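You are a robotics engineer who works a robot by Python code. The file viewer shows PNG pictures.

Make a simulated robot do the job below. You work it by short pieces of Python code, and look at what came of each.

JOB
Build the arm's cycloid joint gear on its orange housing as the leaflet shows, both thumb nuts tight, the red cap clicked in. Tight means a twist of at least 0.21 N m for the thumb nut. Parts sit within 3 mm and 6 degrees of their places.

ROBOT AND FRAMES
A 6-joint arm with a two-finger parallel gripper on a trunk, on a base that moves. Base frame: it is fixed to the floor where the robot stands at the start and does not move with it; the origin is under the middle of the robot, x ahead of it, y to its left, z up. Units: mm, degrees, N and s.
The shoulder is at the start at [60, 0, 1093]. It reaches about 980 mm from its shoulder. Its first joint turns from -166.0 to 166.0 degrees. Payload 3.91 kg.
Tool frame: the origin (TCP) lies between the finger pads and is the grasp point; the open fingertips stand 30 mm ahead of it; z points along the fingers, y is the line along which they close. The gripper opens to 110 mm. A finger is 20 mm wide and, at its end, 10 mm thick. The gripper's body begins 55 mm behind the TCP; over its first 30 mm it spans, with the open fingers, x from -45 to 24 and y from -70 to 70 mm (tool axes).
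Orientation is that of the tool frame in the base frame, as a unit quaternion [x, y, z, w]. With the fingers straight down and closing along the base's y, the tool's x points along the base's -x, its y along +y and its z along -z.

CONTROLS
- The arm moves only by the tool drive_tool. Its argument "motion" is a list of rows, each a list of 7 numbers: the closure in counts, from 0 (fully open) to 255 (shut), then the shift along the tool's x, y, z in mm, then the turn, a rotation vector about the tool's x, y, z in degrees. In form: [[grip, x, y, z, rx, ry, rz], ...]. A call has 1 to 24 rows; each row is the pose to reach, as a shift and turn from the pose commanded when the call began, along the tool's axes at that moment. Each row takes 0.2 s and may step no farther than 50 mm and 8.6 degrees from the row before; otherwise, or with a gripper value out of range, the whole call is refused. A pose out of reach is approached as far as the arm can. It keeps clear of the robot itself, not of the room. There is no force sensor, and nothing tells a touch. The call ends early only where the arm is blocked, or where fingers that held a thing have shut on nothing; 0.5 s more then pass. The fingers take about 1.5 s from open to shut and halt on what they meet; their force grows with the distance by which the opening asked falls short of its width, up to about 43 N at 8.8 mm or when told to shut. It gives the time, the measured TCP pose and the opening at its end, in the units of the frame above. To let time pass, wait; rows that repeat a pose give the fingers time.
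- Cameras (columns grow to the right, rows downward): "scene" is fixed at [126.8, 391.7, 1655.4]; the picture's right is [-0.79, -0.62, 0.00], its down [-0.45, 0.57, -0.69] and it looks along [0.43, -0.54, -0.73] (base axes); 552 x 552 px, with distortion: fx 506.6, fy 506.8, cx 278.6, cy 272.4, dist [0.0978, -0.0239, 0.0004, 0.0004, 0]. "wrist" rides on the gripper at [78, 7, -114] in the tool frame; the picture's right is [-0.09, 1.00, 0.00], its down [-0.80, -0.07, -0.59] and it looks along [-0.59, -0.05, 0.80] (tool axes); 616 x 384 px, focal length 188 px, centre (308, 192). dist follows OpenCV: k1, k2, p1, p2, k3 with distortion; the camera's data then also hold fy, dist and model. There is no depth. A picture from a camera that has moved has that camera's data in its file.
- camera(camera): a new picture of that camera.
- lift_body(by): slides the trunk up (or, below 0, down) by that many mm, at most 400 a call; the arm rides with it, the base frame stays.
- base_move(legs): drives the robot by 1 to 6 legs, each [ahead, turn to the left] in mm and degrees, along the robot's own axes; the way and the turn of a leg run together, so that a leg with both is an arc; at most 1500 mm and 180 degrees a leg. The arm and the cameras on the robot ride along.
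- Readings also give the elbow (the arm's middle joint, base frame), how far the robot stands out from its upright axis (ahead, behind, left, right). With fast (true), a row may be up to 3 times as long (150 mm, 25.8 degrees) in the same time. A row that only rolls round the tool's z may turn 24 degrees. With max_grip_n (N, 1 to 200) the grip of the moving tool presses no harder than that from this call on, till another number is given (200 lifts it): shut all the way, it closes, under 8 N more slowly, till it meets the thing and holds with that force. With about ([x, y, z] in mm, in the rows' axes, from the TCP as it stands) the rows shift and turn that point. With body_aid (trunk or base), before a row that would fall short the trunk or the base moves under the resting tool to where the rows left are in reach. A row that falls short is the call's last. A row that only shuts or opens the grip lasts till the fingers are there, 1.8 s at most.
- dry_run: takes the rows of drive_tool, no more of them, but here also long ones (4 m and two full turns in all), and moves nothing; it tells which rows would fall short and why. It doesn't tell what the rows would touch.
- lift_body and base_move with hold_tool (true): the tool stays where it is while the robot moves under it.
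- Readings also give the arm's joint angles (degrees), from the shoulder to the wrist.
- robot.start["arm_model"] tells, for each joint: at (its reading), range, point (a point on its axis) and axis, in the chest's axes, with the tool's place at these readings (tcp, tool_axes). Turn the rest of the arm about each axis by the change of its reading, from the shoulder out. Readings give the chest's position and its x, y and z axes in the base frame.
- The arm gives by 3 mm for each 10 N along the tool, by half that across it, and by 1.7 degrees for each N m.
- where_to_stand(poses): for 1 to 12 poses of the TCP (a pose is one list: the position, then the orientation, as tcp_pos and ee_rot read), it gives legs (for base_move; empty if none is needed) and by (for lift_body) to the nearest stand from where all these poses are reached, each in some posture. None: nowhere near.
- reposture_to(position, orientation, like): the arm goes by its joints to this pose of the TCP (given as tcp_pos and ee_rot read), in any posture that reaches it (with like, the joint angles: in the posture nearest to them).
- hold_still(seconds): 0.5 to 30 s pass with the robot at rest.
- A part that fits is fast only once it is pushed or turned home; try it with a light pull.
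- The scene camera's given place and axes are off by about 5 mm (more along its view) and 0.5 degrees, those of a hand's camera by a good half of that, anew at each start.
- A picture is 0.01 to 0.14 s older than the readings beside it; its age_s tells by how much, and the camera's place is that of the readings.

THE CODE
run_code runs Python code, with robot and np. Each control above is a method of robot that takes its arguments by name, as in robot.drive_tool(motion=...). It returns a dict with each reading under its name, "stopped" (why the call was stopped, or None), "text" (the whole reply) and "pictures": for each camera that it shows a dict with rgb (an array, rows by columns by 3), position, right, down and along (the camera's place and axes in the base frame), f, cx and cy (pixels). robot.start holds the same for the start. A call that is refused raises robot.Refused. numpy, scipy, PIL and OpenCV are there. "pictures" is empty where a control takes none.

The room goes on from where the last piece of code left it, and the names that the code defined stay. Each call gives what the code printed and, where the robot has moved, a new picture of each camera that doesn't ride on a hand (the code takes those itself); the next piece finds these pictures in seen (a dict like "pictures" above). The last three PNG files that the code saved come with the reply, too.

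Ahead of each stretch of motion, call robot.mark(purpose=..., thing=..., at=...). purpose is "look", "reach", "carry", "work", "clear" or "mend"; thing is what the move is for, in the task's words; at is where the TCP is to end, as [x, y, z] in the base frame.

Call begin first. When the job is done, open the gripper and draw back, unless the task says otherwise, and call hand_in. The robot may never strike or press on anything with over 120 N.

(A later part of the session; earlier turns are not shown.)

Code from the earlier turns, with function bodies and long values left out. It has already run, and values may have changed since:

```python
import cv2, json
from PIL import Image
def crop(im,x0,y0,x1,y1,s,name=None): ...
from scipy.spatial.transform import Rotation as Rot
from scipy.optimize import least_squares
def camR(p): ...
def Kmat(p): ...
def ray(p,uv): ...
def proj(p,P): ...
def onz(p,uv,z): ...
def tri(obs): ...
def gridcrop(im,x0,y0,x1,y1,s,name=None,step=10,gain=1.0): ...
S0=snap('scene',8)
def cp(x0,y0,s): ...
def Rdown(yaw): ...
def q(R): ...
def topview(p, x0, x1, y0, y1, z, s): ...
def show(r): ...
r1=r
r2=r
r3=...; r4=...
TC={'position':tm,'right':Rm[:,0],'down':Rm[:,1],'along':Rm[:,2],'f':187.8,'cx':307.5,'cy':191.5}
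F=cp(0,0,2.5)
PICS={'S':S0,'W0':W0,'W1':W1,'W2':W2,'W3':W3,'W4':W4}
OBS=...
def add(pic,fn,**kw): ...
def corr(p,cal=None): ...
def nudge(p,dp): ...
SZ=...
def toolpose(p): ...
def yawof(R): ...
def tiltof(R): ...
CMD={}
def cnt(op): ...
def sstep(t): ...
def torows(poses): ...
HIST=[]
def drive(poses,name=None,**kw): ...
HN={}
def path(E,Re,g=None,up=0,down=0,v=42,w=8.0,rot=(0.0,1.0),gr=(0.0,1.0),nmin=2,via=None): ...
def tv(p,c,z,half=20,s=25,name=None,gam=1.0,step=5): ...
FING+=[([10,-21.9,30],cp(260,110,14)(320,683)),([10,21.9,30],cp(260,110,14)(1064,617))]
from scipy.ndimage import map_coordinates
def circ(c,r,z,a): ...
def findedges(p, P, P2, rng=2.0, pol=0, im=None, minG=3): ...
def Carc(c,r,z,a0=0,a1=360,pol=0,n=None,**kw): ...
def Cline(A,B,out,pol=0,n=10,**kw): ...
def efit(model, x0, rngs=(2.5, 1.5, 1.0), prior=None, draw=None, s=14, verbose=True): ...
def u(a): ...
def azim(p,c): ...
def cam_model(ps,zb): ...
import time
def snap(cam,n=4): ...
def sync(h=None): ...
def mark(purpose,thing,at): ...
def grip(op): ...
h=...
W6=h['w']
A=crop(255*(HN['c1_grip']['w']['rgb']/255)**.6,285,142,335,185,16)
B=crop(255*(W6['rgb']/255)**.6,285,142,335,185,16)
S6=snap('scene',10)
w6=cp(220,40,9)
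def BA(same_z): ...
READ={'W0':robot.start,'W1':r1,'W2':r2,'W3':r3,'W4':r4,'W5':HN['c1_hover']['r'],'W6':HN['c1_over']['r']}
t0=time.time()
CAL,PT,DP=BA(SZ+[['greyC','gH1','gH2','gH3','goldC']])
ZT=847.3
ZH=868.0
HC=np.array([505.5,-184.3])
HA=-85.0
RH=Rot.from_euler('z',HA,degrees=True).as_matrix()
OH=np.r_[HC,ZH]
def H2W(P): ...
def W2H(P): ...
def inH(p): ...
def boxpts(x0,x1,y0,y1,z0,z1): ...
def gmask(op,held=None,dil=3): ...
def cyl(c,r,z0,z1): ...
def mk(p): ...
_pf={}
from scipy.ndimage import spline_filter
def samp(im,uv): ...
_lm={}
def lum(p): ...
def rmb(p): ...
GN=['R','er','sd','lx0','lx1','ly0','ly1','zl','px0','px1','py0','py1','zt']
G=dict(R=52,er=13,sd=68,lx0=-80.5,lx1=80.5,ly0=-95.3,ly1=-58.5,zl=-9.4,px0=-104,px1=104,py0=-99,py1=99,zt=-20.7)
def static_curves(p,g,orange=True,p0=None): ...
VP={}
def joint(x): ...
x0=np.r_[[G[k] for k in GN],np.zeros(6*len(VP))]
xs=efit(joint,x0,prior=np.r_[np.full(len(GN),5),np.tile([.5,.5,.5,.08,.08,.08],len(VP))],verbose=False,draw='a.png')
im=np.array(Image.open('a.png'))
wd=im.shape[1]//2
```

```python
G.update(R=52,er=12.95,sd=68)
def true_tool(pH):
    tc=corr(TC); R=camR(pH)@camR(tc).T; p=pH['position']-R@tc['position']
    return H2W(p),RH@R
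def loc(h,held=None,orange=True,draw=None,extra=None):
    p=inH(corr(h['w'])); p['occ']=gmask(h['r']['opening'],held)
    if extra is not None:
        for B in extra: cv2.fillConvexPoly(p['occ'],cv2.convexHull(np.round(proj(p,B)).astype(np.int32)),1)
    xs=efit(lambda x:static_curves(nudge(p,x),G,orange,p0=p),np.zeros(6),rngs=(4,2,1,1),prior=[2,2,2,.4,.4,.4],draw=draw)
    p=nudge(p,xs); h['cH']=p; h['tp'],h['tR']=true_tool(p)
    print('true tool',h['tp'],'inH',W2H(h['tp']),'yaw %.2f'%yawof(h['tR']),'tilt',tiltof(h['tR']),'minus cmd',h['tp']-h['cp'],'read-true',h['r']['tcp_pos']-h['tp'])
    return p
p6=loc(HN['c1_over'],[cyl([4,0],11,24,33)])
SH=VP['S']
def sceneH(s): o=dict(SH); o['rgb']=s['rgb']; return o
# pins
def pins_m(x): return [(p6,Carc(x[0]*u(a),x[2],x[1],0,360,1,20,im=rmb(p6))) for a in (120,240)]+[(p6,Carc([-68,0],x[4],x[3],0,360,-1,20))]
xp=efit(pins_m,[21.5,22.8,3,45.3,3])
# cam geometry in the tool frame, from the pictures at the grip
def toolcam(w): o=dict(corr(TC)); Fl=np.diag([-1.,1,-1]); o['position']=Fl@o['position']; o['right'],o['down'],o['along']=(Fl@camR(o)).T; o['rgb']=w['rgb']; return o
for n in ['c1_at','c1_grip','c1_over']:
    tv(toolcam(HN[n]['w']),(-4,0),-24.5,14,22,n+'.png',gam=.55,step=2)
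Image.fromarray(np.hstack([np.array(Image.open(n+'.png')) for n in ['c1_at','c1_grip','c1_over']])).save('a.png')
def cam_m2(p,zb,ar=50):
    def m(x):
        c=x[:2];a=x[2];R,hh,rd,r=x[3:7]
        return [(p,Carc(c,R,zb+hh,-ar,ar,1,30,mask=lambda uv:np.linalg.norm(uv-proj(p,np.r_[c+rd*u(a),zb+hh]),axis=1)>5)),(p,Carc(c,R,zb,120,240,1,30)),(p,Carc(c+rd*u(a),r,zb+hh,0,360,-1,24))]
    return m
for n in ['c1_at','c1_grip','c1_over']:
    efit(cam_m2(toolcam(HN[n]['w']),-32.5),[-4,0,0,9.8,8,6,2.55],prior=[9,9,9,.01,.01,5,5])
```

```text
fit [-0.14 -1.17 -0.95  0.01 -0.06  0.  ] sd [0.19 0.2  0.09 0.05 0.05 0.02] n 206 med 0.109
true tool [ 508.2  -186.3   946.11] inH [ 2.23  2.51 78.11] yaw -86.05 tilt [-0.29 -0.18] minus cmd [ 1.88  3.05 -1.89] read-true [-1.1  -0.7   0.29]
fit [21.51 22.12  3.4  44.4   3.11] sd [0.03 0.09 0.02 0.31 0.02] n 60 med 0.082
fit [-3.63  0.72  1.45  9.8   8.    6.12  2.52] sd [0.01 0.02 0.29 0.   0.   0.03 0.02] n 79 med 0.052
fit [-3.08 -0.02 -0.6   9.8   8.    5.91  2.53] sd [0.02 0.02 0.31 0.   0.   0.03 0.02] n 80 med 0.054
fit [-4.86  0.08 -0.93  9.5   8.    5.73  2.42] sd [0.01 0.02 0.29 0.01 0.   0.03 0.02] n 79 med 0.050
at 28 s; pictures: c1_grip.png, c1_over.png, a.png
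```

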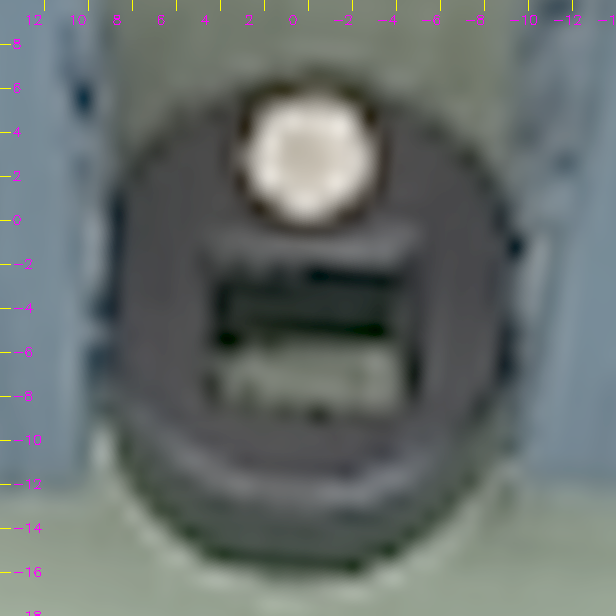

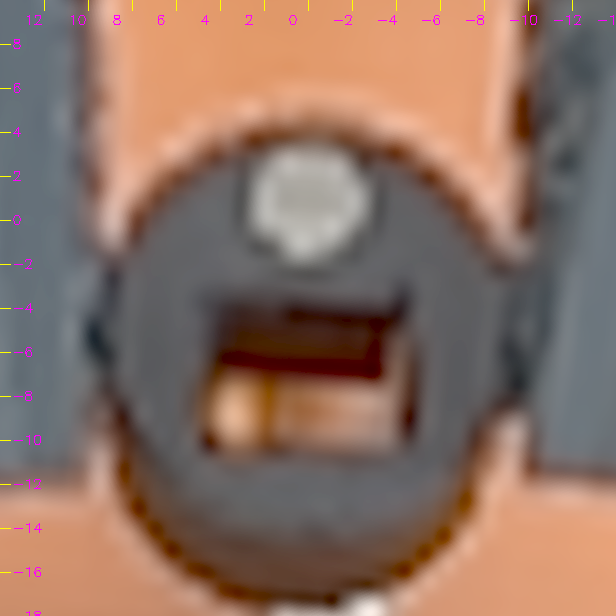

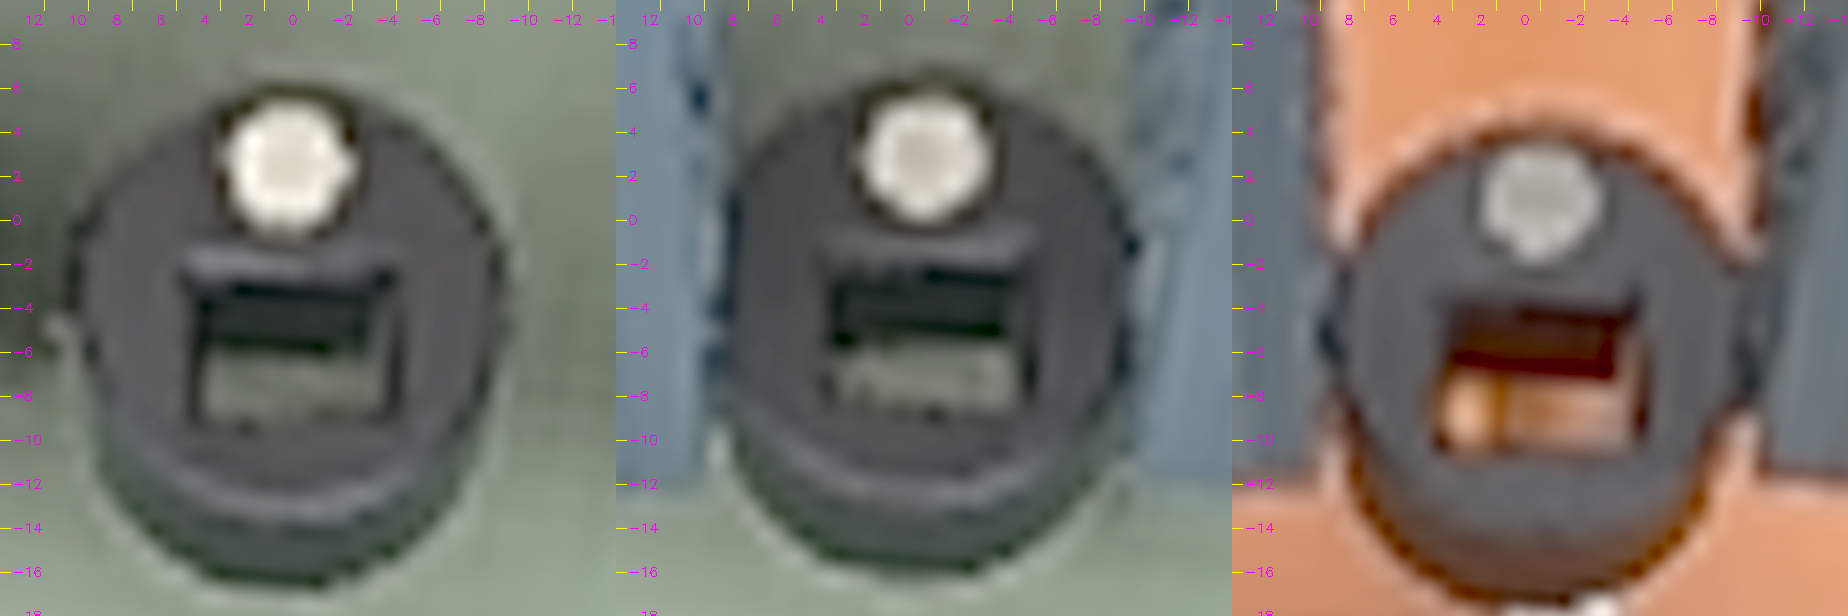

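```python
s6=sceneH(S6)
def xf(cv,R,t):
    o=dict(cv)
    for k in 'PTO': o[k]=cv[k]@R.T+t
    return o
def centroid(p,uv,rad=2.0,sign=1):
    im=lum(p); uv=np.array(uv,float)
    for it in range(20):
        xs_,ys_=np.meshgrid(np.arange(-5,6)+round(uv[0]),np.arange(-5,6)+round(uv[1])); v=im[ys_,xs_]*sign
        wg=np.exp(-((xs_-uv[0])**2+(ys_-uv[1])**2)/(2*(rad/2)**2)); v=np.maximum(v-np.percentile(v[wg>.05],20),0)*wg
        uv=np.array([(xs_*v).sum(),(ys_*v).sum()])/v.sum()
    return uv
ds=centroid(s6,(310.2,272.6),1.6); dw=centroid(p6,(309.5,170.2),4)
print(ds,dw,tri([(s6,ds),(p6,dw)]))
print(np.round(lum(s6)[268:283,301:315]).astype(int))
tH=W2H(h['tp'])
outs=[]
for zb in (32.5,36):
    xx=efit(cam_m2(p6,tH[2]-zb),[tH[0]-4,tH[1],0,9.8,8,6,2.55],prior=[9,9,9,1,.01,5,5])
    c=xx[:2]; z=tH[2]-zb
    print(zb,'dot pred',proj(s6,np.r_[c+xx[5]*u(xx[2]),z+8]))
    o=crop(255*(s6['rgb']/255)**.7,296,262,324,290,30).copy()
    for P in [circ(c,9.8,z,np.arange(110,310,8)),circ(c,9.8,z+8,np.arange(0,360,8)),np.array([np.r_[c+xx[5]*u(xx[2]),z+8]])]+[W2H(boxpts(-10,10,s_*9.5,s_*19.5,30,30)@h['tR'].T+h['tp']) for s_ in(-1,1)]:
        for uu in proj(s6,P): cv2.circle(o,(int((uu[0]-296+.5)*30),int((uu[1]-262+.5)*30)),2,(0,255,0),-1)
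    outs.append(o)
Image.fromarray(np.hstack(outs)).save('a.png')
```

```text
[310.28 272.55] [309.67 170.78] (array([ 5.34,  2.21, 50.74]), [array([ 0.02, -0.02]), array([ 0.02, -0.07])])
[[ 62  56  50  46  54  45  45  64  75  73  74  72  58  59]
 [ 62  57  62  53  42  44  39  64  75  72  72  72  58  58]
 [ 60  57  49  40  46  45  47  70  75  74  73  69  58  58]
 [ 58  57  46  39  43  42  46  50  52  69  63  65  58  58]
 [ 57  54  44  44  31  29  26  25  59 110  78  50  57  57]
 [ 56  53  40  31  30  36  34  21  54 130 106  52  59  57]
 [ 51  44  33  23  33  40  15   2   8  21  21  51  60  58]
 [117  76  72  27  36  28   7   4   2   3  15  55  60  58]
 [135 136 139  34  29  29  28  24   4  13  26  55  60  58]
 [130 132 135  30  23  33  36  38  30  34  31  59  60  57]
 [128 129 139  34  13  19  25  30  38  32  28  58  59  57]
 [126 126 133 106  33  15  18  19  19  17  12  57  56  58]
 [122 121 124 125 101  54  23  15  15  15  32  79  56  55]
 [118 116 117 117 117 115 101  88  86  94  98 107  79  58]
 [112 115 116 115 112 114 112 109 107 107 102 105  80  55]]
fit [-2.55  2.52 -1.68  9.5   8.    5.72  2.43] sd [0.01 0.02 0.29 0.01 0.   0.03 0.02] n 79 med 0.050
32.5 dot pred [309.74 272.18]
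fit [-0.69  2.33 -1.72  9.78  8.    5.92  2.49] sd [0.01 0.02 0.26 0.01 0.   0.03 0.02] n 79 med 0.046
36 dot pred [310.29 272.8 ]
at 28 s; pictures: a.png
```

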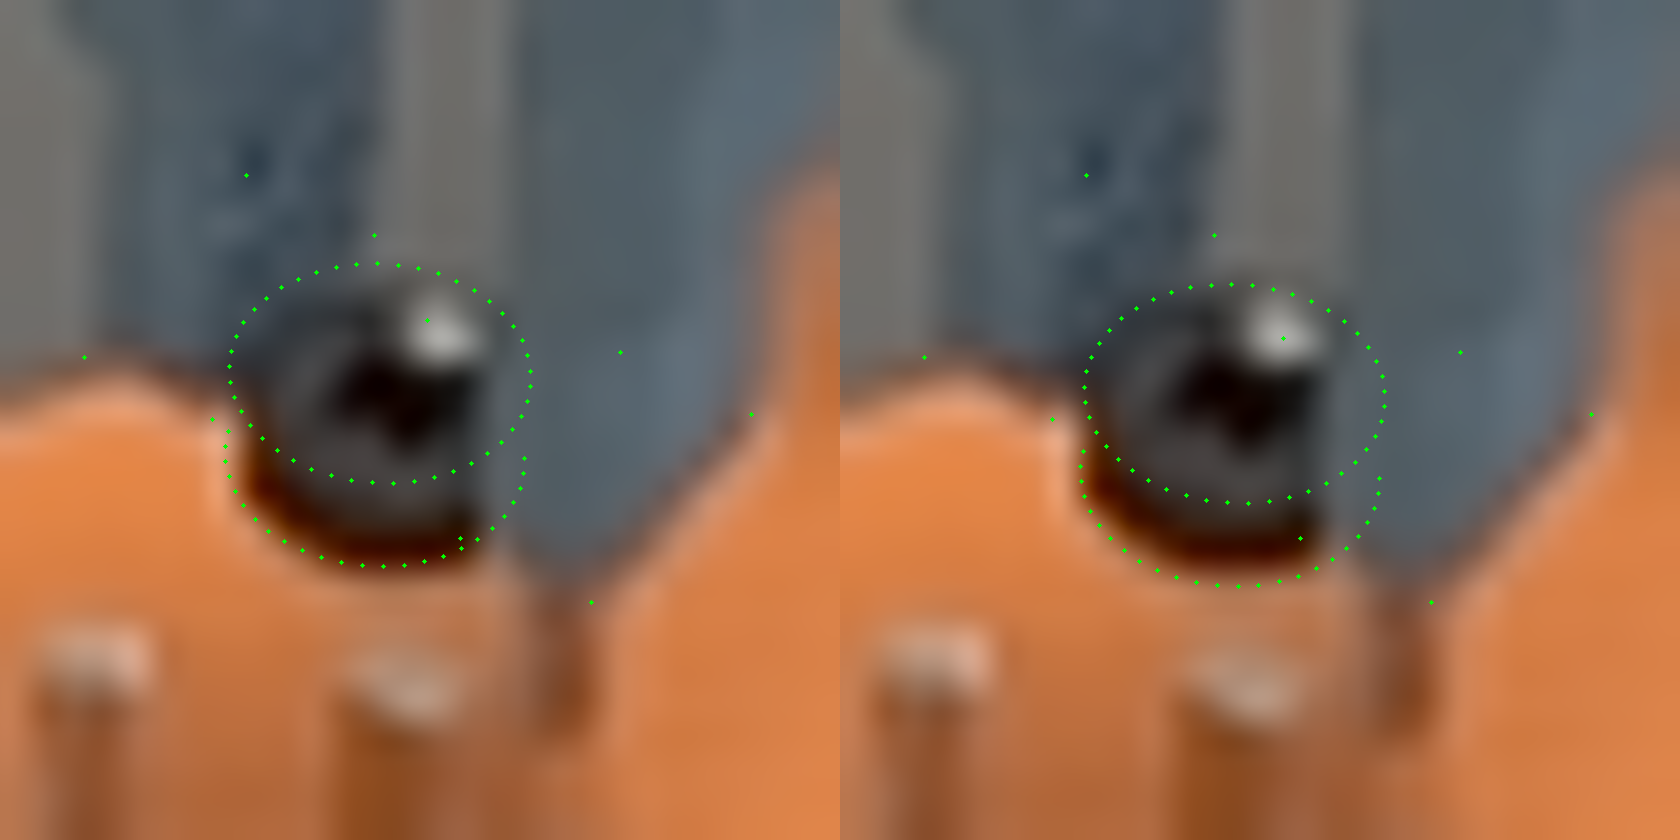

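```python
def resync(h):
    CMD['p'],CMD['R']=h['tp'].copy(),h['tR'].copy()
def yawed(R,a): return Rot.from_euler('z',a,degrees=True).as_matrix()@R
resync(h)
tH=W2H(h['tp']); txy=tH[:2]+[2.9,-2.3]; Rn=yawed(h['tR'],1.5)
mark('carry','first cam',H2W(np.r_[txy,34]))
h=drive([(H2W(np.r_[txy,z]),Rn,255) for z in (70,63,58.5,55,51.5)],'c1_in')
p=loc(h,[cyl([4,0],11,24,37)])
tH=W2H(h['tp'])
efit(cam_m2(toolcam(h['w']),-35.6),[-3,0,0,9.8,8,6,2.55],prior=[9,9,9,1,.01,5,5])
gridcrop(255*(h['w']['rgb']/255)**.7,265,120,355,200,12,'a.png')
gridcrop(255*(h['s']['rgb']/255)**.7,285,260,335,310,18,'b.png')
```

```text
c1_in t 29.7 tool [ 505.79 -190.41  921.01] yaw -84.61 tilt [-0.11 -0.01] | minus cmd [-0.37 -1.01  1.51] [ 0.18 -0.17 -0.06] | read [-2.29  0.91  0.49] open 19.0 J [-30.9, 7.9, 0.0, 131.8, 0.2, 40.4, 119.0] chest z 992.7
fit [-1.09 -0.04 -0.62  0.04  0.03  0.09] sd [0.18 0.17 0.07 0.04 0.05 0.03] n 186 med 0.114
true tool [ 505.84 -189.27  920.35] inH [ 4.98 -0.09 52.35] yaw -84.52 tilt [-0.08  0.02] minus cmd [-0.32  0.13  0.85] read-true [-2.34 -0.23  1.15]
fit [-3.23 -0.05 -0.93  9.77  8.    5.97  2.47] sd [0.01 0.02 0.25 0.01 0.   0.03 0.02] n 79 med 0.044
at 30 s; pictures: scene, a.png, b.png
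```

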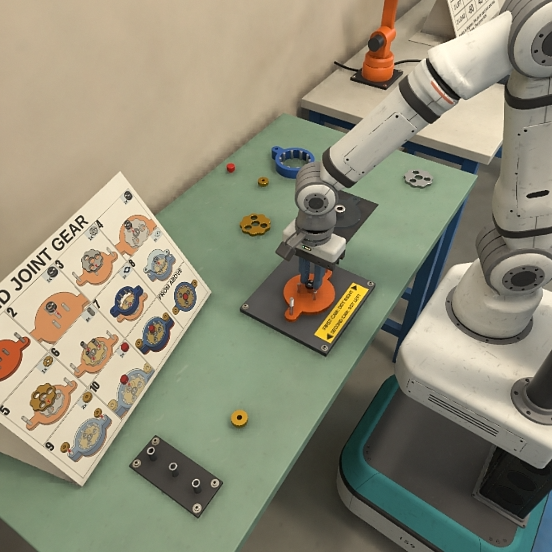

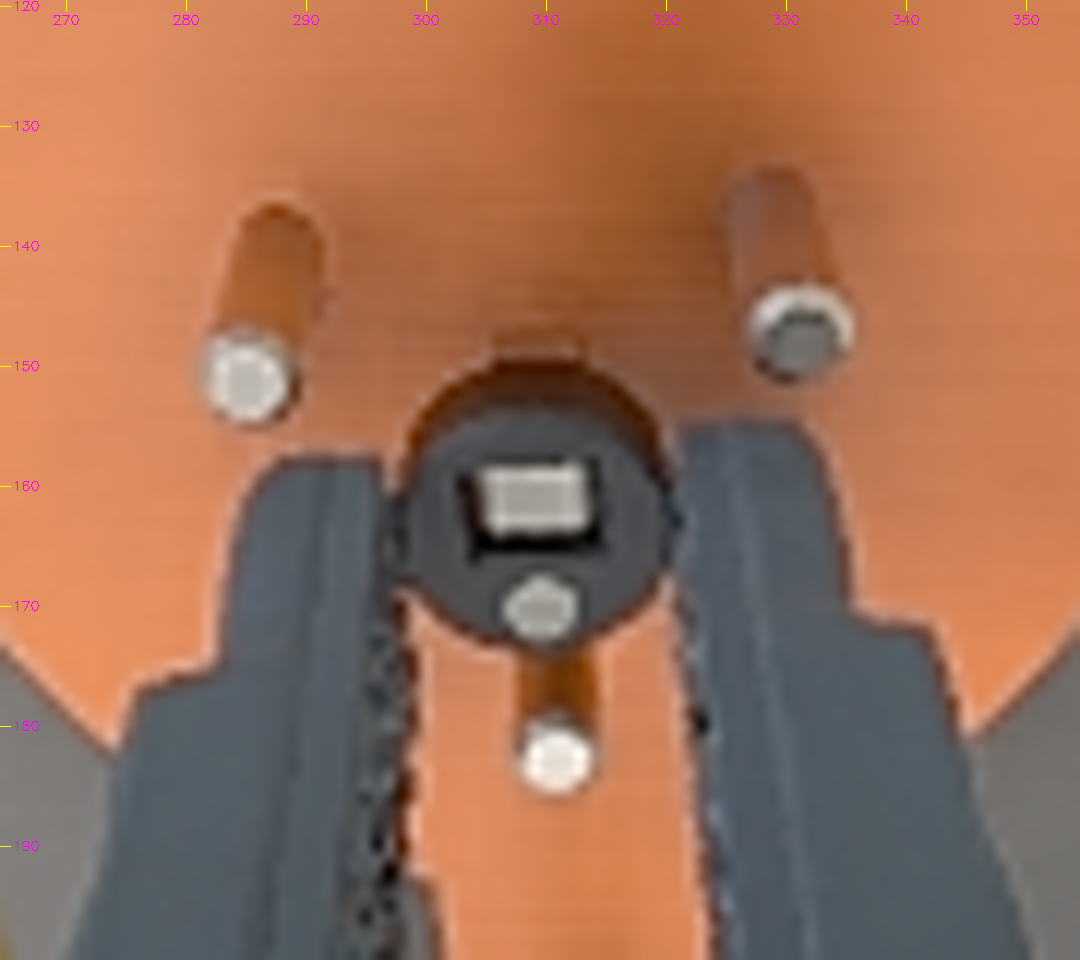

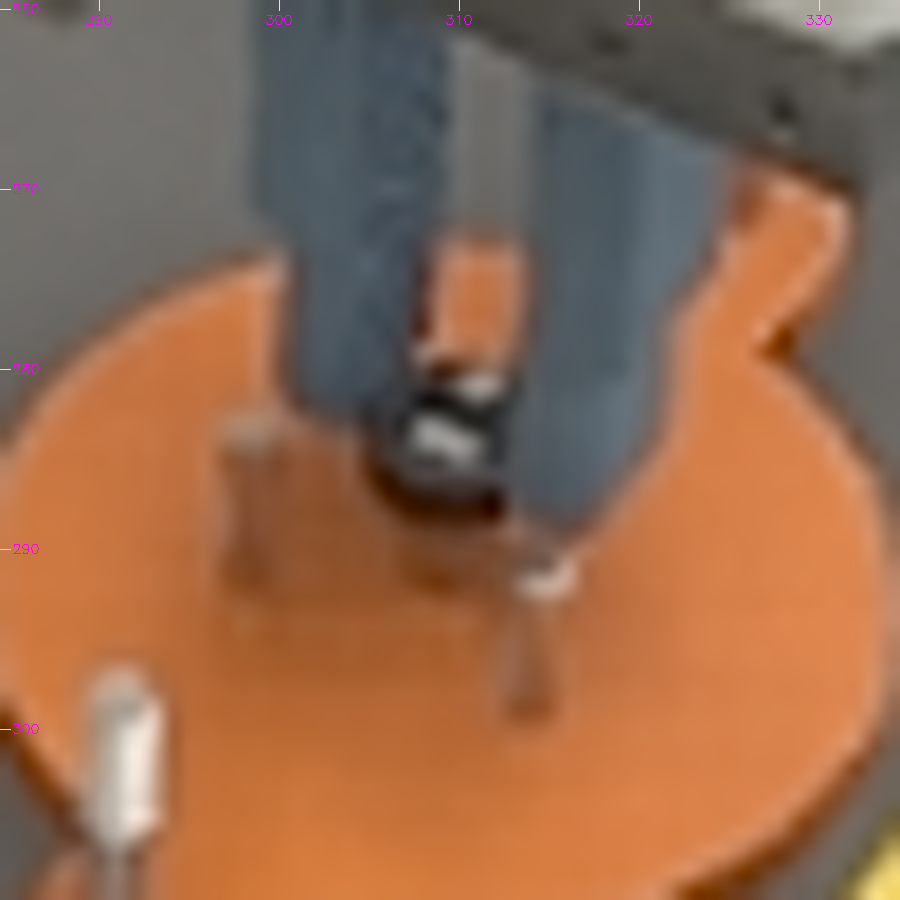

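```python
resync(h); txy=np.array([5.1,-0.05]); Rn=h['tR']
h=drive([(H2W(np.r_[txy,z]),Rn,255) for z in (46,40,36,33.5)],'c1_down')
p=loc(h,[cyl([4,0],11,24,37)])
efit(cam_m2(p,0),[2,0,0,9.8,8,6,2.55],prior=[9,9,9,1,.01,5,5],draw='b.png')
gridcrop(255*(h['w']['rgb']/255)**.7,265,120,355,210,12,'a.png')
```

```text
c1_down t 30.6 tool [ 504.41 -191.26  905.5 ] yaw -84.63 tilt [-0.09  0.22] | minus cmd [-1.49 -1.87  4.  ] [ 0.2   0.01 -0.11] | read [-0.91  0.16 -0.7 ] open 19.0 J [-30.8, 9.8, 0.0, 132.7, 0.4, 37.5, 118.7] chest z 992.9
fit [-1.7   1.69 -0.67 -0.04 -0.01  0.11] sd [0.13 0.11 0.06 0.03 0.04 0.02] n 169 med 0.099
true tool [ 506.01 -189.45  904.85] inH [ 5.18  0.06 36.85] yaw -84.53 tilt [-0.13  0.2 ] minus cmd [ 0.11 -0.07  3.35] read-true [-2.51 -1.65 -0.05]
fit [ 2.67 -0.14 -4.59 10.    8.    5.94  3.93] sd [0.03 0.03 0.59 0.02 0.   0.09 0.04] n 75 med 0.081
at 31 s; pictures: scene, b.png, a.png
```

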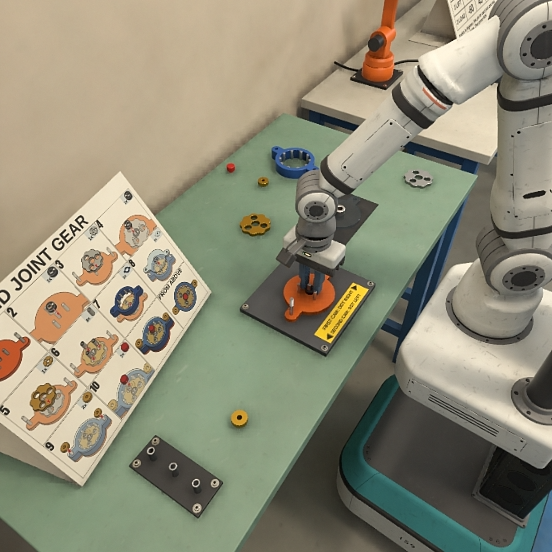

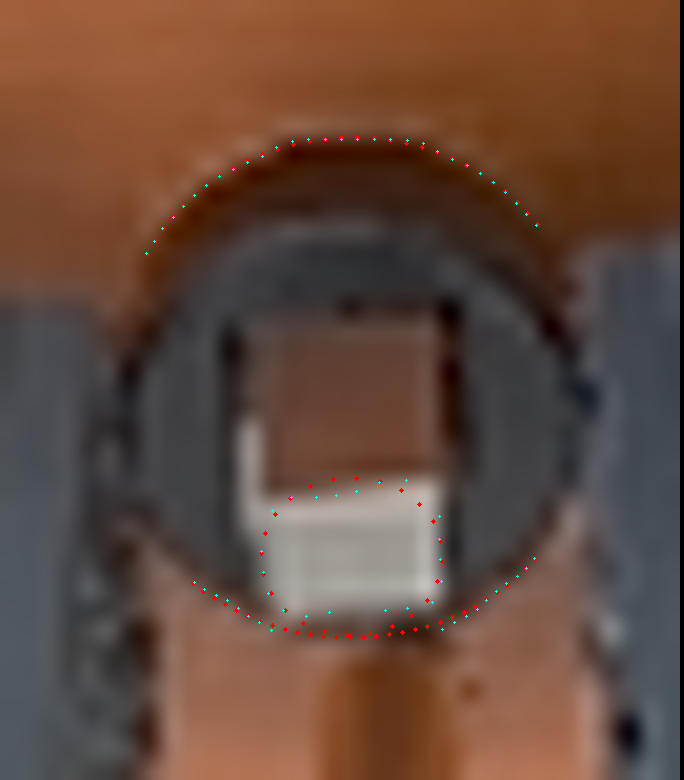

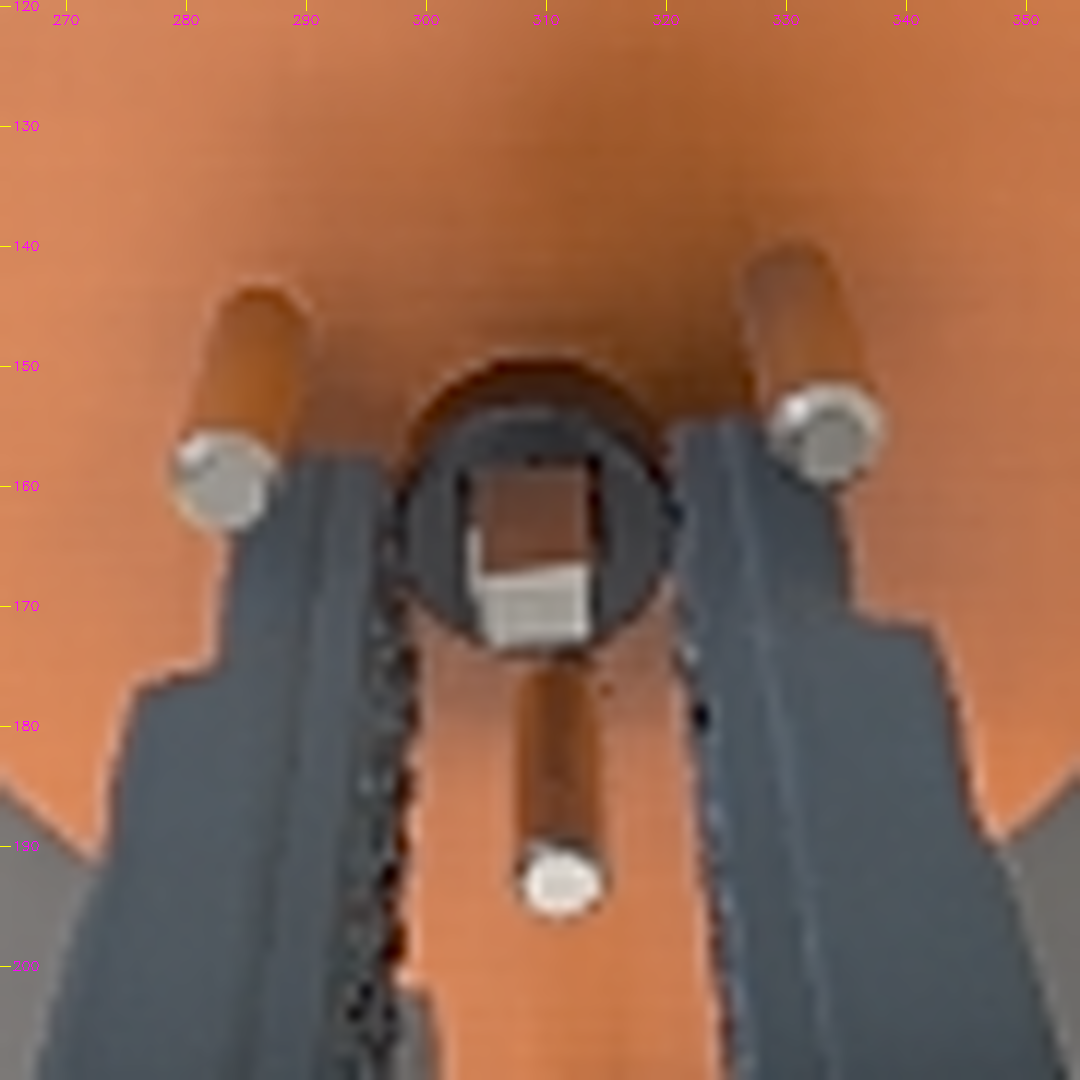

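```python
def rise(dzs,g=None):
    return [(CMD['p']+[0,0,dz],CMD['R'],CMD['g'] if g is None else g) for dz in dzs]
def after(pre,*a,**k):
    sv=dict(CMD); CMD['p'],CMD['R'],CMD['g']=pre[-1]
    try: return pre+path(*a,**k)
    finally: CMD.update(sv)
mark('clear','first cam',CMD['p']+[0,0,35])
h=drive(grip(27)+rise([12,35],cnt(27)),'c1_rel')
p=loc(h)
efit(cam_m2(p,0),[2,0,0,9.8,8,6,2.55],prior=[9,9,9,1,.01,5,5])
gridcrop(255*(h['w']['rgb']/255)**.7,265,110,355,200,12,'a.png')
resync(h)
gc=PT['greyC'][:2]
mark('reach','grey disc',np.r_[gc,ZT+31])
h=drive(path(np.r_[gc,905],Rdown(-52.9),cnt(92),up=70,down=70,gr=(.1,.7)),'g_hover')
gridcrop(h['w']['rgb'],220,90,400,220,8,'b.png')
```

```text
c1_rel t 31.8 tool [ 505.94 -191.34  936.79] yaw -84.54 tilt [0.02 0.23] | minus cmd [ 0.04 -1.96  0.29] [ 0.21 -0.1  -0.02] | read [-1.84 -0.76  0.51] open 26.8 J [-30.7, 6.0, 0.0, 131.0, 0.3, 42.9, 118.6] chest z 992.7
fit [-0.37 -0.12 -0.48  0.04  0.03  0.02] sd [0.19 0.2  0.09 0.05 0.05 0.03] n 190 med 0.112
true tool [ 505.9  -190.91  936.26] inH [ 6.62 -0.18 68.26] yaw -84.52 tilt [0.06 0.27] minus cmd [ 0.   -1.53 -0.24] read-true [-1.8  -1.19  1.04]
fit [ 2.43 -0.13 -4.12  9.87  8.    4.58  3.87] sd [0.02 0.03 0.82 0.02 0.   0.08 0.05] n 84 med 0.080
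g_hover t 35.2 tool [ 519.86 -684.76  906.98] yaw -52.89 tilt [0.01 0.02] | minus cmd [-0.74 -0.32  1.98] [ 0.02 -0.01  0.01] | read [-0.56 -0.34  0.22] open 92.8 J [46.6, 16.8, 0.0, 121.7, 0.0, 41.6, 9.9] chest z 992.7
at 35 s; pictures: scene, a.png, b.png
```

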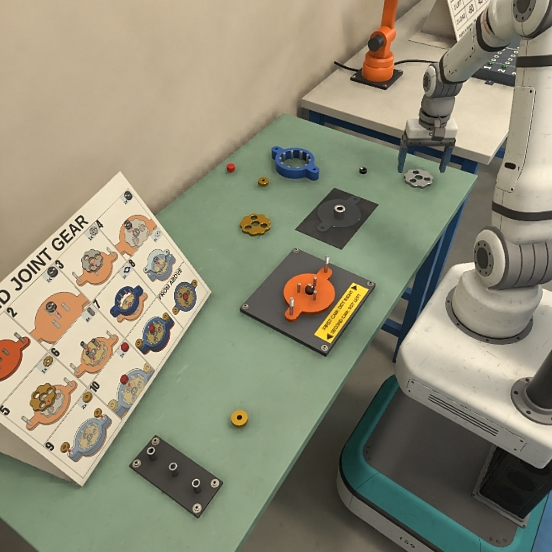

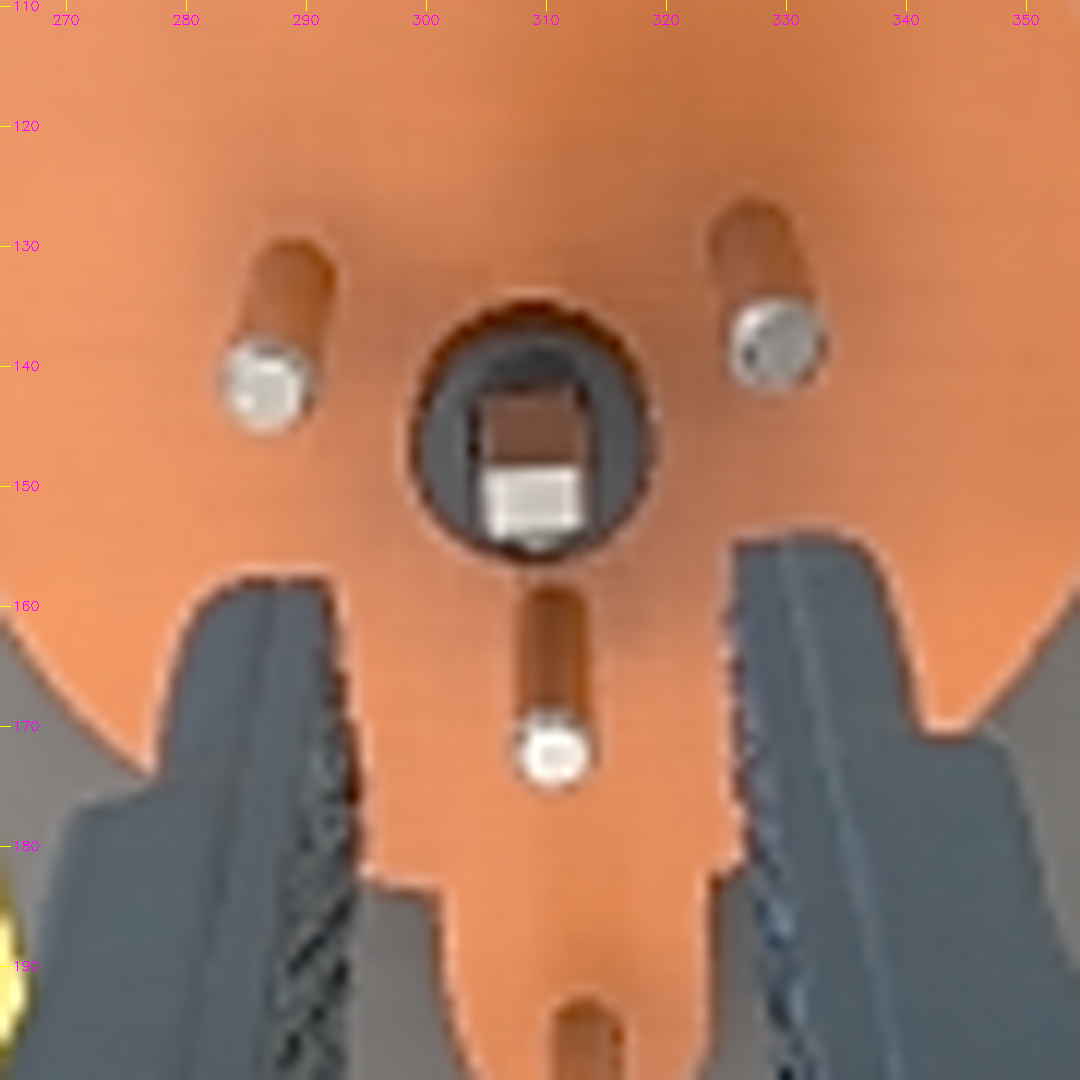

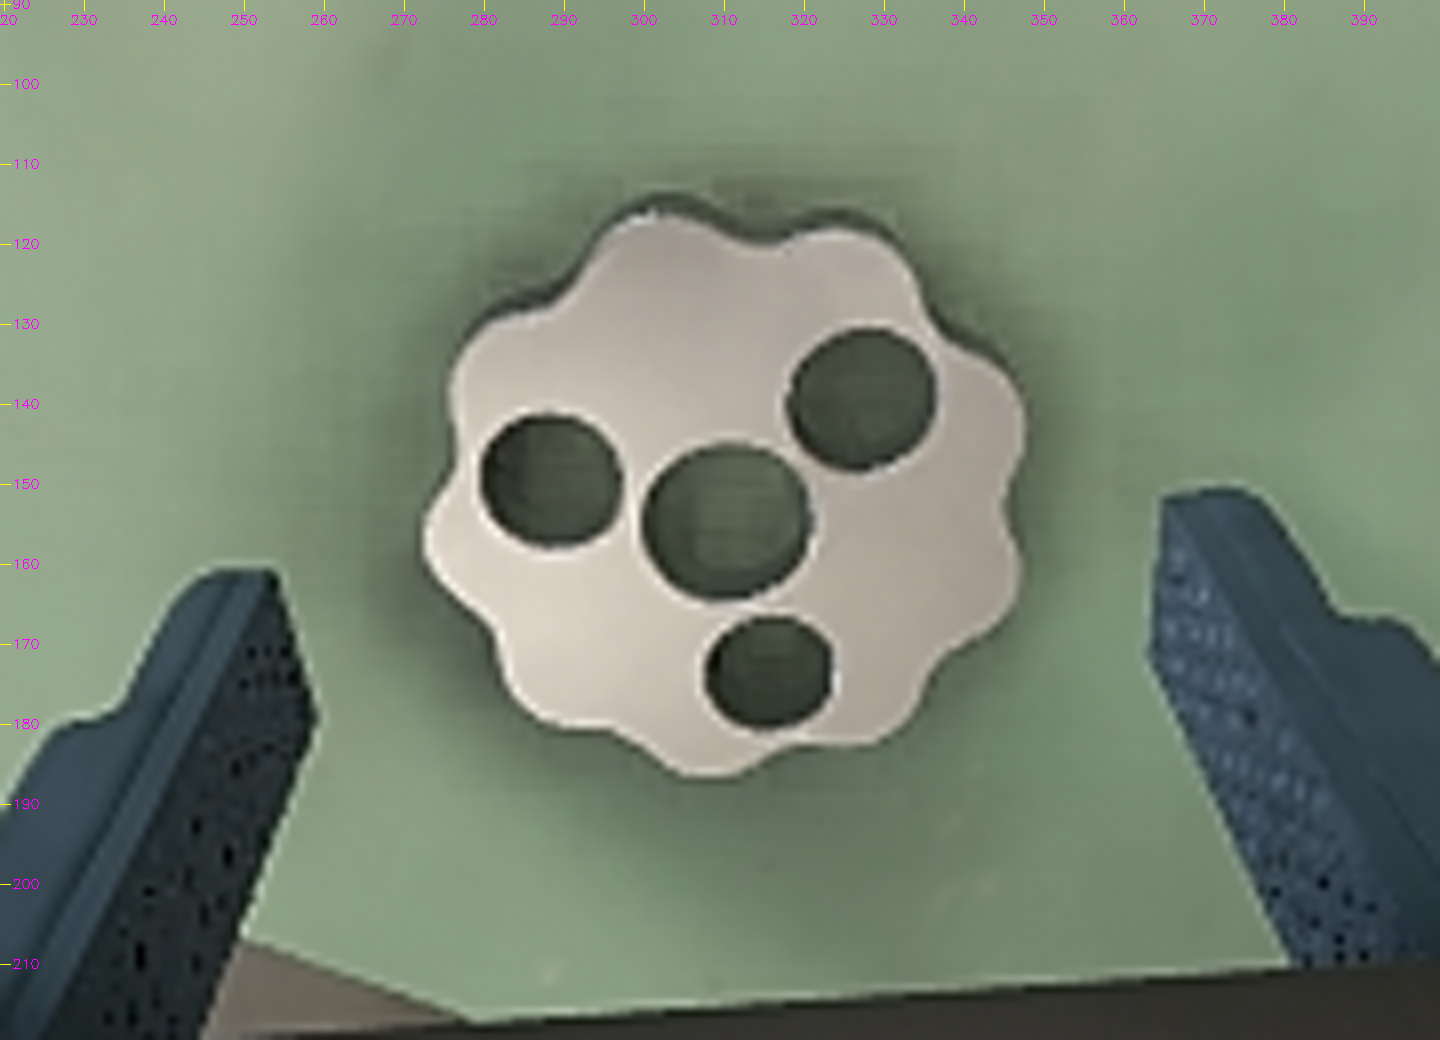

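```python
DS=dict(a0=35,a1=-2,a2=-.3,a3=0,rc=10.5,rh=8.6,pr=21.5)
def disc_curves(p,pose,g,sg=1,mask=None,holes=True):
    R=Rot.from_euler('ZYX',[pose[3],0,0],degrees=True).as_matrix(); R=Rot.from_rotvec([pose[4],pose[5],0],degrees=True).as_matrix()@R
    def pts(a,dr=0):
        a=np.radians(a); r=g['a0']+sg*g['a1']*np.cos(9*a)+g['a2']*np.cos(18*a)+sg*g['a3']*np.cos(27*a)+dr
        return np.c_[r*np.cos(a),r*np.sin(a),0*a]
    a=np.arange(0,360,2.5); m=mask or mk(p)
    L=[dict(P=pts(a),T=pts(a+.2),O=pts(a,.1),pol=g.get('pol',-1),mask=m,minG=10)]
    if holes: L+=[Carc([0,0],g['rc'],0,0,360,-g.get('pol',-1),36,mask=m,minG=10)]+[Carc(g['pr']*u(k),g['rh'],0,0,360,-g.get('pol',-1),30,mask=m,minG=10) for k in(0,120,240)]
    if 'im' in g:
        for cv in L: cv['im']=g['im'](p)
    return [(p,xf(cv,R,np.array(pose[:3]))) for cv in L]
tc=toolcam(h['w']); tc['occ']=gmask(h['r']['opening'])
DN=['a0','a1','a2','a3','rc','rh']
xd=efit(lambda x:disc_curves(tc,x[:6],dict(DS,**dict(zip(DN,x[6:])))),[0,1.5,-51.7,10,0,0]+[DS[k] for k in DN],rngs=(4,2,1,1),prior=[9,9,9,9,.3,.3]+[5]*6,draw='a.png')
DS.update(zip(DN,xd[6:]))
a=np.radians(np.arange(0,360,.1)); rr=DS['a0']+DS['a1']*np.cos(9*a)+DS['a2']*np.cos(18*a)+DS['a3']*np.cos(27*a)
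X_,Y_=rr*np.cos(a),rr*np.sin(a); k=np.abs(Y_)<10; print(rr.max(),rr.min(),X_[k].max(),X_[k].min())
```

```text
fit [  0.69   1.1  -52.36   9.98  -0.07  -0.44  34.93  -2.    -0.16   0.03  10.38   8.52] sd [0.09 0.02 0.19 0.05 0.09 0.11 0.04 0.02 0.02 0.02 0.04 0.02] n 282 med 0.088
36.7371319526838 32.80054458699878 35.12136447583907 -36.7371319526838
at 35 s; pictures: a.png
```

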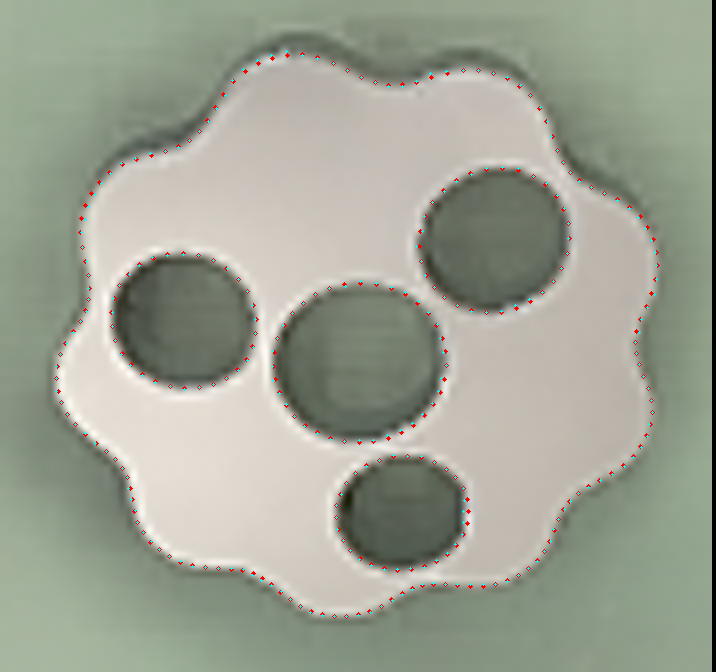

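```python
FL=np.diag([-1.,1,-1])
def rel(d):  # shift along the hand's ahead/left/up
    return CMD['p']+CMD['R']@FL@np.array(d,float)
def fitdisc(h,x0,sg=1,g=None,draw=None,tilt=3):
    tc=toolcam(h['w']); tc['occ']=gmask(h['r']['opening'],dil=2)
    return efit(lambda x:disc_curves(tc,x,g or DS,sg),x0,rngs=(4,2,1,1),prior=[9,9,9,9,tilt,tilt],draw=draw)
E=rel([.7,.3,-29.2])
h=drive(path(E,CMD['R'],cnt(84),v=14),'g_at')
xd=fitdisc(h,[0,.8,-23.2,10,0,0])
if abs(xd[0])<2 and abs(xd[1]-.8)<2 and -25<xd[2]<-22.2:
    h=drive(grip(0),'g_grip',max_grip_n=35)
    xd=fitdisc(h,xd)
    if 69<h['r']['opening']<75:
        yaw=35-xd[3]; Rn=Rdown(yaw)
        E=H2W([2.2,0,66])-Rn@FL@np.r_[xd[:2],0]
        mark('carry','grey disc',np.r_[E[:2],ZH+31])
        ps=after(rise([3]),E,Rn,up=130,down=70,rot=(.03,.97)); print([tuple(np.round(W2H(p[0])).tolist()) for p in ps])
        h=drive(ps,'g_over')
        xd=fitdisc(h,xd,draw='b.png')
        p=loc(h,[cyl([0,0],39,22,36)])
        gridcrop(h['w']['rgb'],220,70,400,220,8,'a.png')
```

```text
g_at t 36.2 tool [ 521.29 -686.78  880.1 ] yaw -52.84 tilt [ 0.05 -0.05] | minus cmd [ 0.02 -1.96  4.3 ] [-0.05 -0.05  0.06] | read [-1.39  0.48 -0.4 ] open 85.2 J [46.6, 19.9, 0.0, 122.8, 0.0, 37.3, 9.9] chest z 992.8
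fit [ -0.55   0.85 -24.13   9.95  -0.06  -0.51] sd [0.05 0.02 0.1  0.07 0.12 0.12] n 276 med 0.121
g_grip t 37.2 tool [ 521.42 -685.1   879.13] yaw -52.97 tilt [ 0.19 -0.17] | minus cmd [ 0.15 -0.29  3.33] [-0.17 -0.19 -0.07] | read [-1.32 -0.9   0.67] open 71.7 J [46.5, 19.8, 0.0, 122.9, -0.1, 37.1, 10.1] chest z 992.7
fit [ -0.77   0.55 -24.2    9.93   0.04  -0.34] sd [0.08 0.02 0.16 0.08 0.14 0.16] n 247 med 0.124
[(500.0, -28.0, 11.0), (499.0, -28.0, 32.0), (482.0, -27.0, 67.0), (449.0, -25.0, 88.0), (412.0, -23.0, 100.0), (373.0, -21.0, 108.0), (334.0, -18.0, 114.0), (295.0, -16.0, 117.0), (255.0, -14.0, 119.0), (216.0, -11.0, 120.0), (177.0, -9.0, 120.0), (137.0, -7.0, 118.0), (98.0, -5.0, 115.0), (59.0, -2.0, 109.0), (22.0, -0.0, 97.0), (3.0, 1.0, 78.0), (2.0, 1.0, 66.0)]
g_over t 41.1 tool [ 505.94 -188.2   934.52] yaw 25.16 tilt [ 0.  -0.4] | minus cmd [-0.69 -1.53  0.52] [-0.4   0.    0.09] | read [-1.94 -0.8   0.58] open 71.7 J [-31.6, 6.7, 0.0, 130.7, -0.4, 42.9, 10.4] chest z 992.7
fit [ -0.9    0.68 -24.18   9.83   0.04  -0.51] sd [0.1  0.04 0.21 0.11 0.18 0.22] n 246 med 0.161
fit [ 0.67 -1.47 -1.04  0.05  0.25  0.03] sd [0.3  0.27 0.11 0.08 0.08 0.03] n 181 med 0.139
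true tool [ 504.58 -188.45  933.65] inH [ 4.05 -1.28 65.65] yaw 25.18 tilt [ 0.03 -0.14] minus cmd [-2.05 -1.78 -0.35] read-true [-0.58 -0.55  1.45]
at 41 s; pictures: scene, b.png, a.png
```

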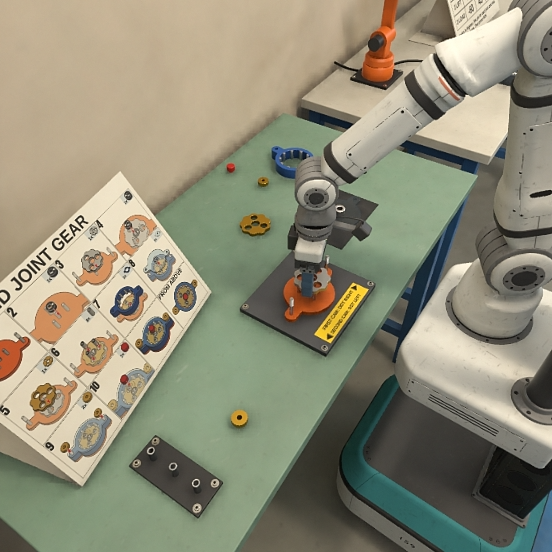

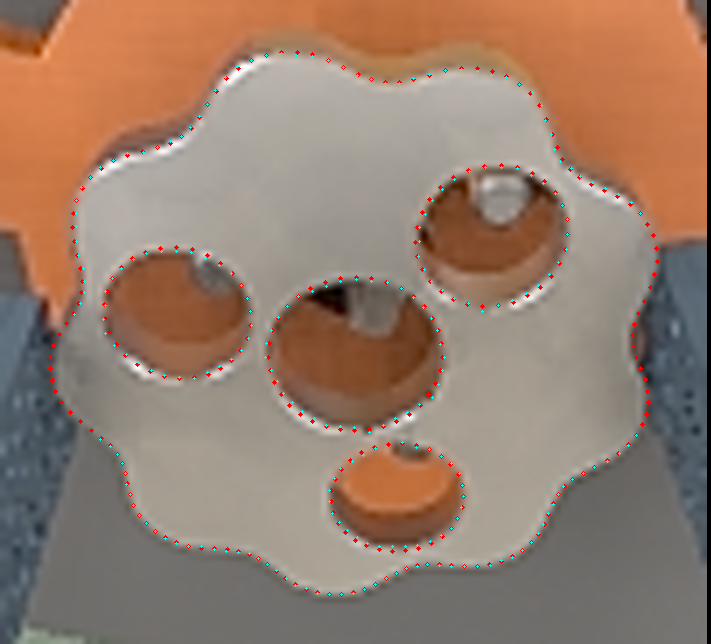

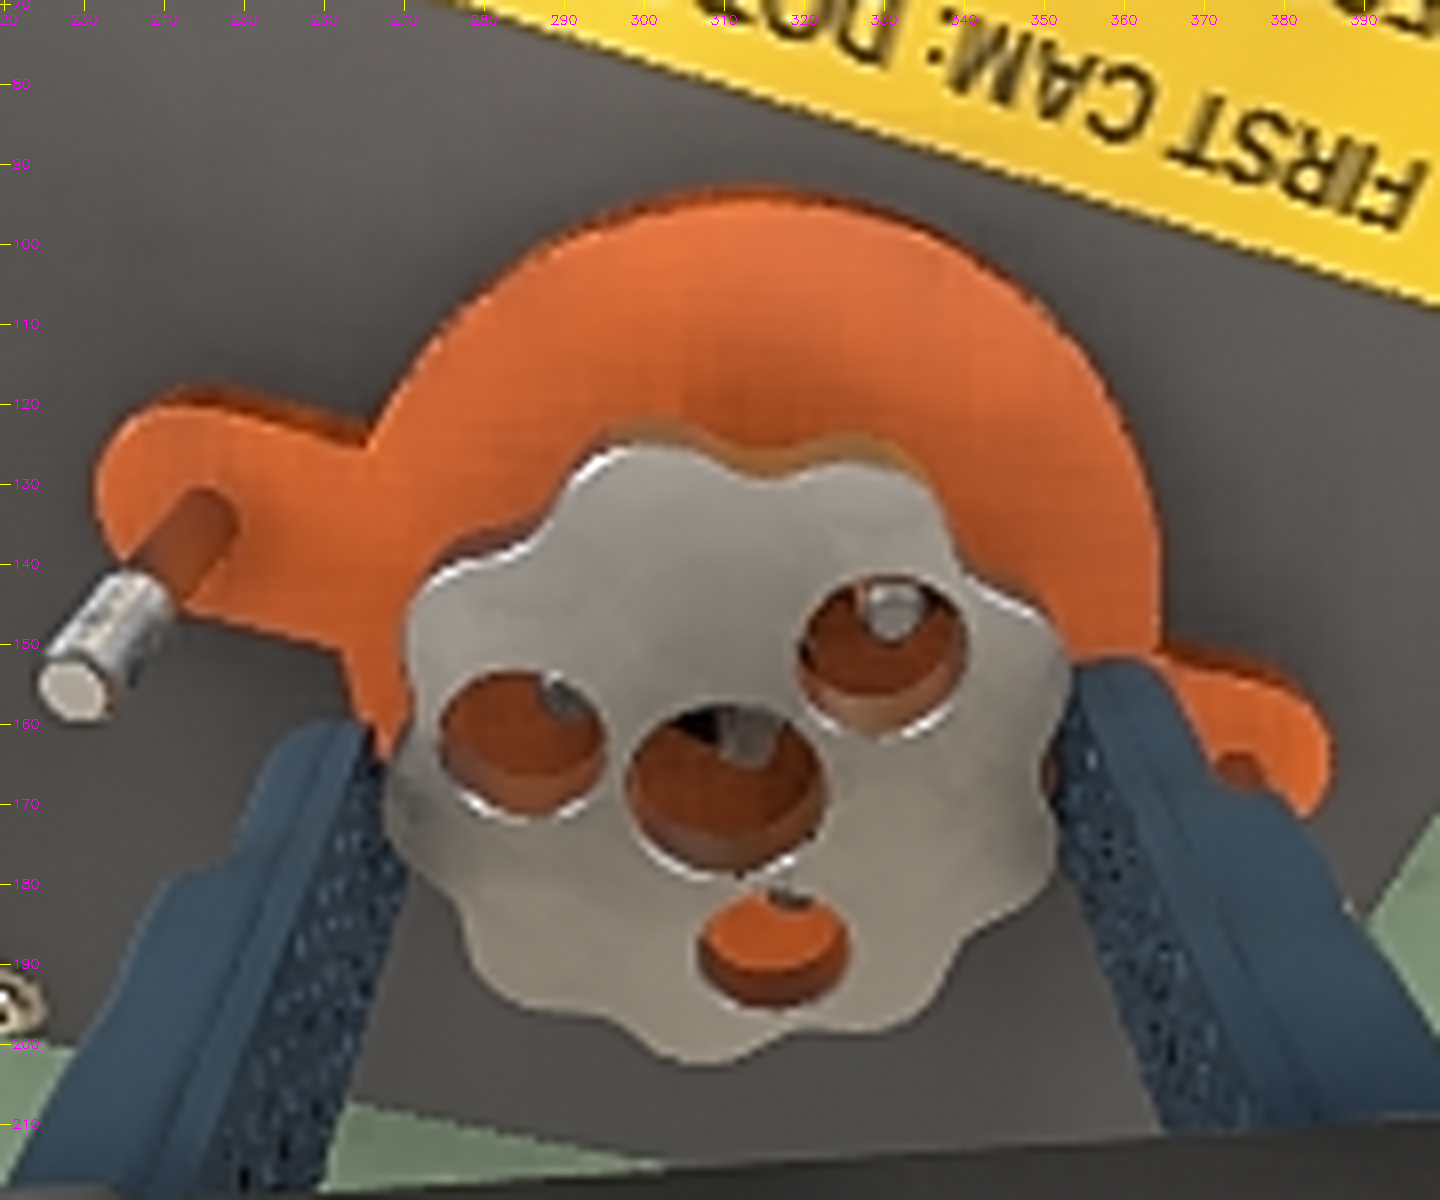

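```python
def heldH(h,v): return W2H(h['tp']+h['tR']@FL@np.array(v,float))
def aim(h,v,ang,tgt,tang,zs,g=255,level=False):
    """rows that bring the held point v (hand axes) over tgt (housing xy) with heights zs; ang: part's angle in the hand, tang: wanted angle in the housing"""
    resync(h)
    da=0 if ang is None else (tang+HA-yawof(h['tR'])-ang+180)%360-180
    Rn=Rdown(yawof(h['tR'])+da) if level else yawed(h['tR'],da)
    print('held now',heldH(h,v),'turn %.2f'%da)
    return [(H2W(np.r_[tgt,z])-Rn@FL@np.array(v,float),Rn,g) for z in zs]
v=np.r_[xd[:2],xd[2]-8]
h=drive(aim(h,v,xd[3],[2.3,-.1],120,[27,19,13,10]),'g_low')
xd=fitdisc(h,xd); p=loc(h,[cyl([0,0],39,22,36)]); v=np.r_[xd[:2],xd[2]-8]; print(heldH(h,v))
def over(p,curves,box,s,name,gam=.7):
    x0_,y0_,x1_,y1_=box; o=crop(255*(p['rgb']/255)**gam,*box,s).copy()
    for P in curves:
        for uu in proj(p,np.array(P).reshape(-1,3)): cv2.circle(o,(int((uu[0]-x0_+.5)*s),int((uu[1]-y0_+.5)*s)),2,(0,255,0),-1)
    if name: Image.fromarray(o).save(name)
    return o
over(p,[circ([2.3,-.1],9.8,8,np.arange(0,360,10))],(260,115,360,215),12,'a.png')
```

```text
held now [ 3.8  -2.35 33.47] turn -0.02
g_low t 42.2 tool [ 509.36 -184.61  911.87] yaw 24.99 tilt [-0.13 -0.35] | minus cmd [2.67 2.15 1.7 ] [-0.21  0.16 -0.17] | read [-0.86 -0.29 -0.27] open 71.7 J [-31.5, 9.7, 0.0, 131.4, -0.5, 39.1, 10.5] chest z 992.7
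fit [ -0.91   0.73 -24.03   9.74   0.14  -0.4 ] sd [0.11 0.04 0.21 0.13 0.24 0.23] n 245 med 0.175
fit [ 1.7  -1.8  -1.51  0.29  0.12  0.14] sd [0.28 0.31 0.1  0.11 0.08 0.04] n 168 med 0.160
true tool [ 508.18 -186.    910.79] inH [ 1.93  2.52 42.79] yaw 25.13 tilt [ 0.14 -0.2 ] minus cmd [1.49 0.76 0.61] read-true [0.32 1.1  0.81]
[ 1.68  1.48 10.75]
at 42 s; pictures: scene, a.png
```

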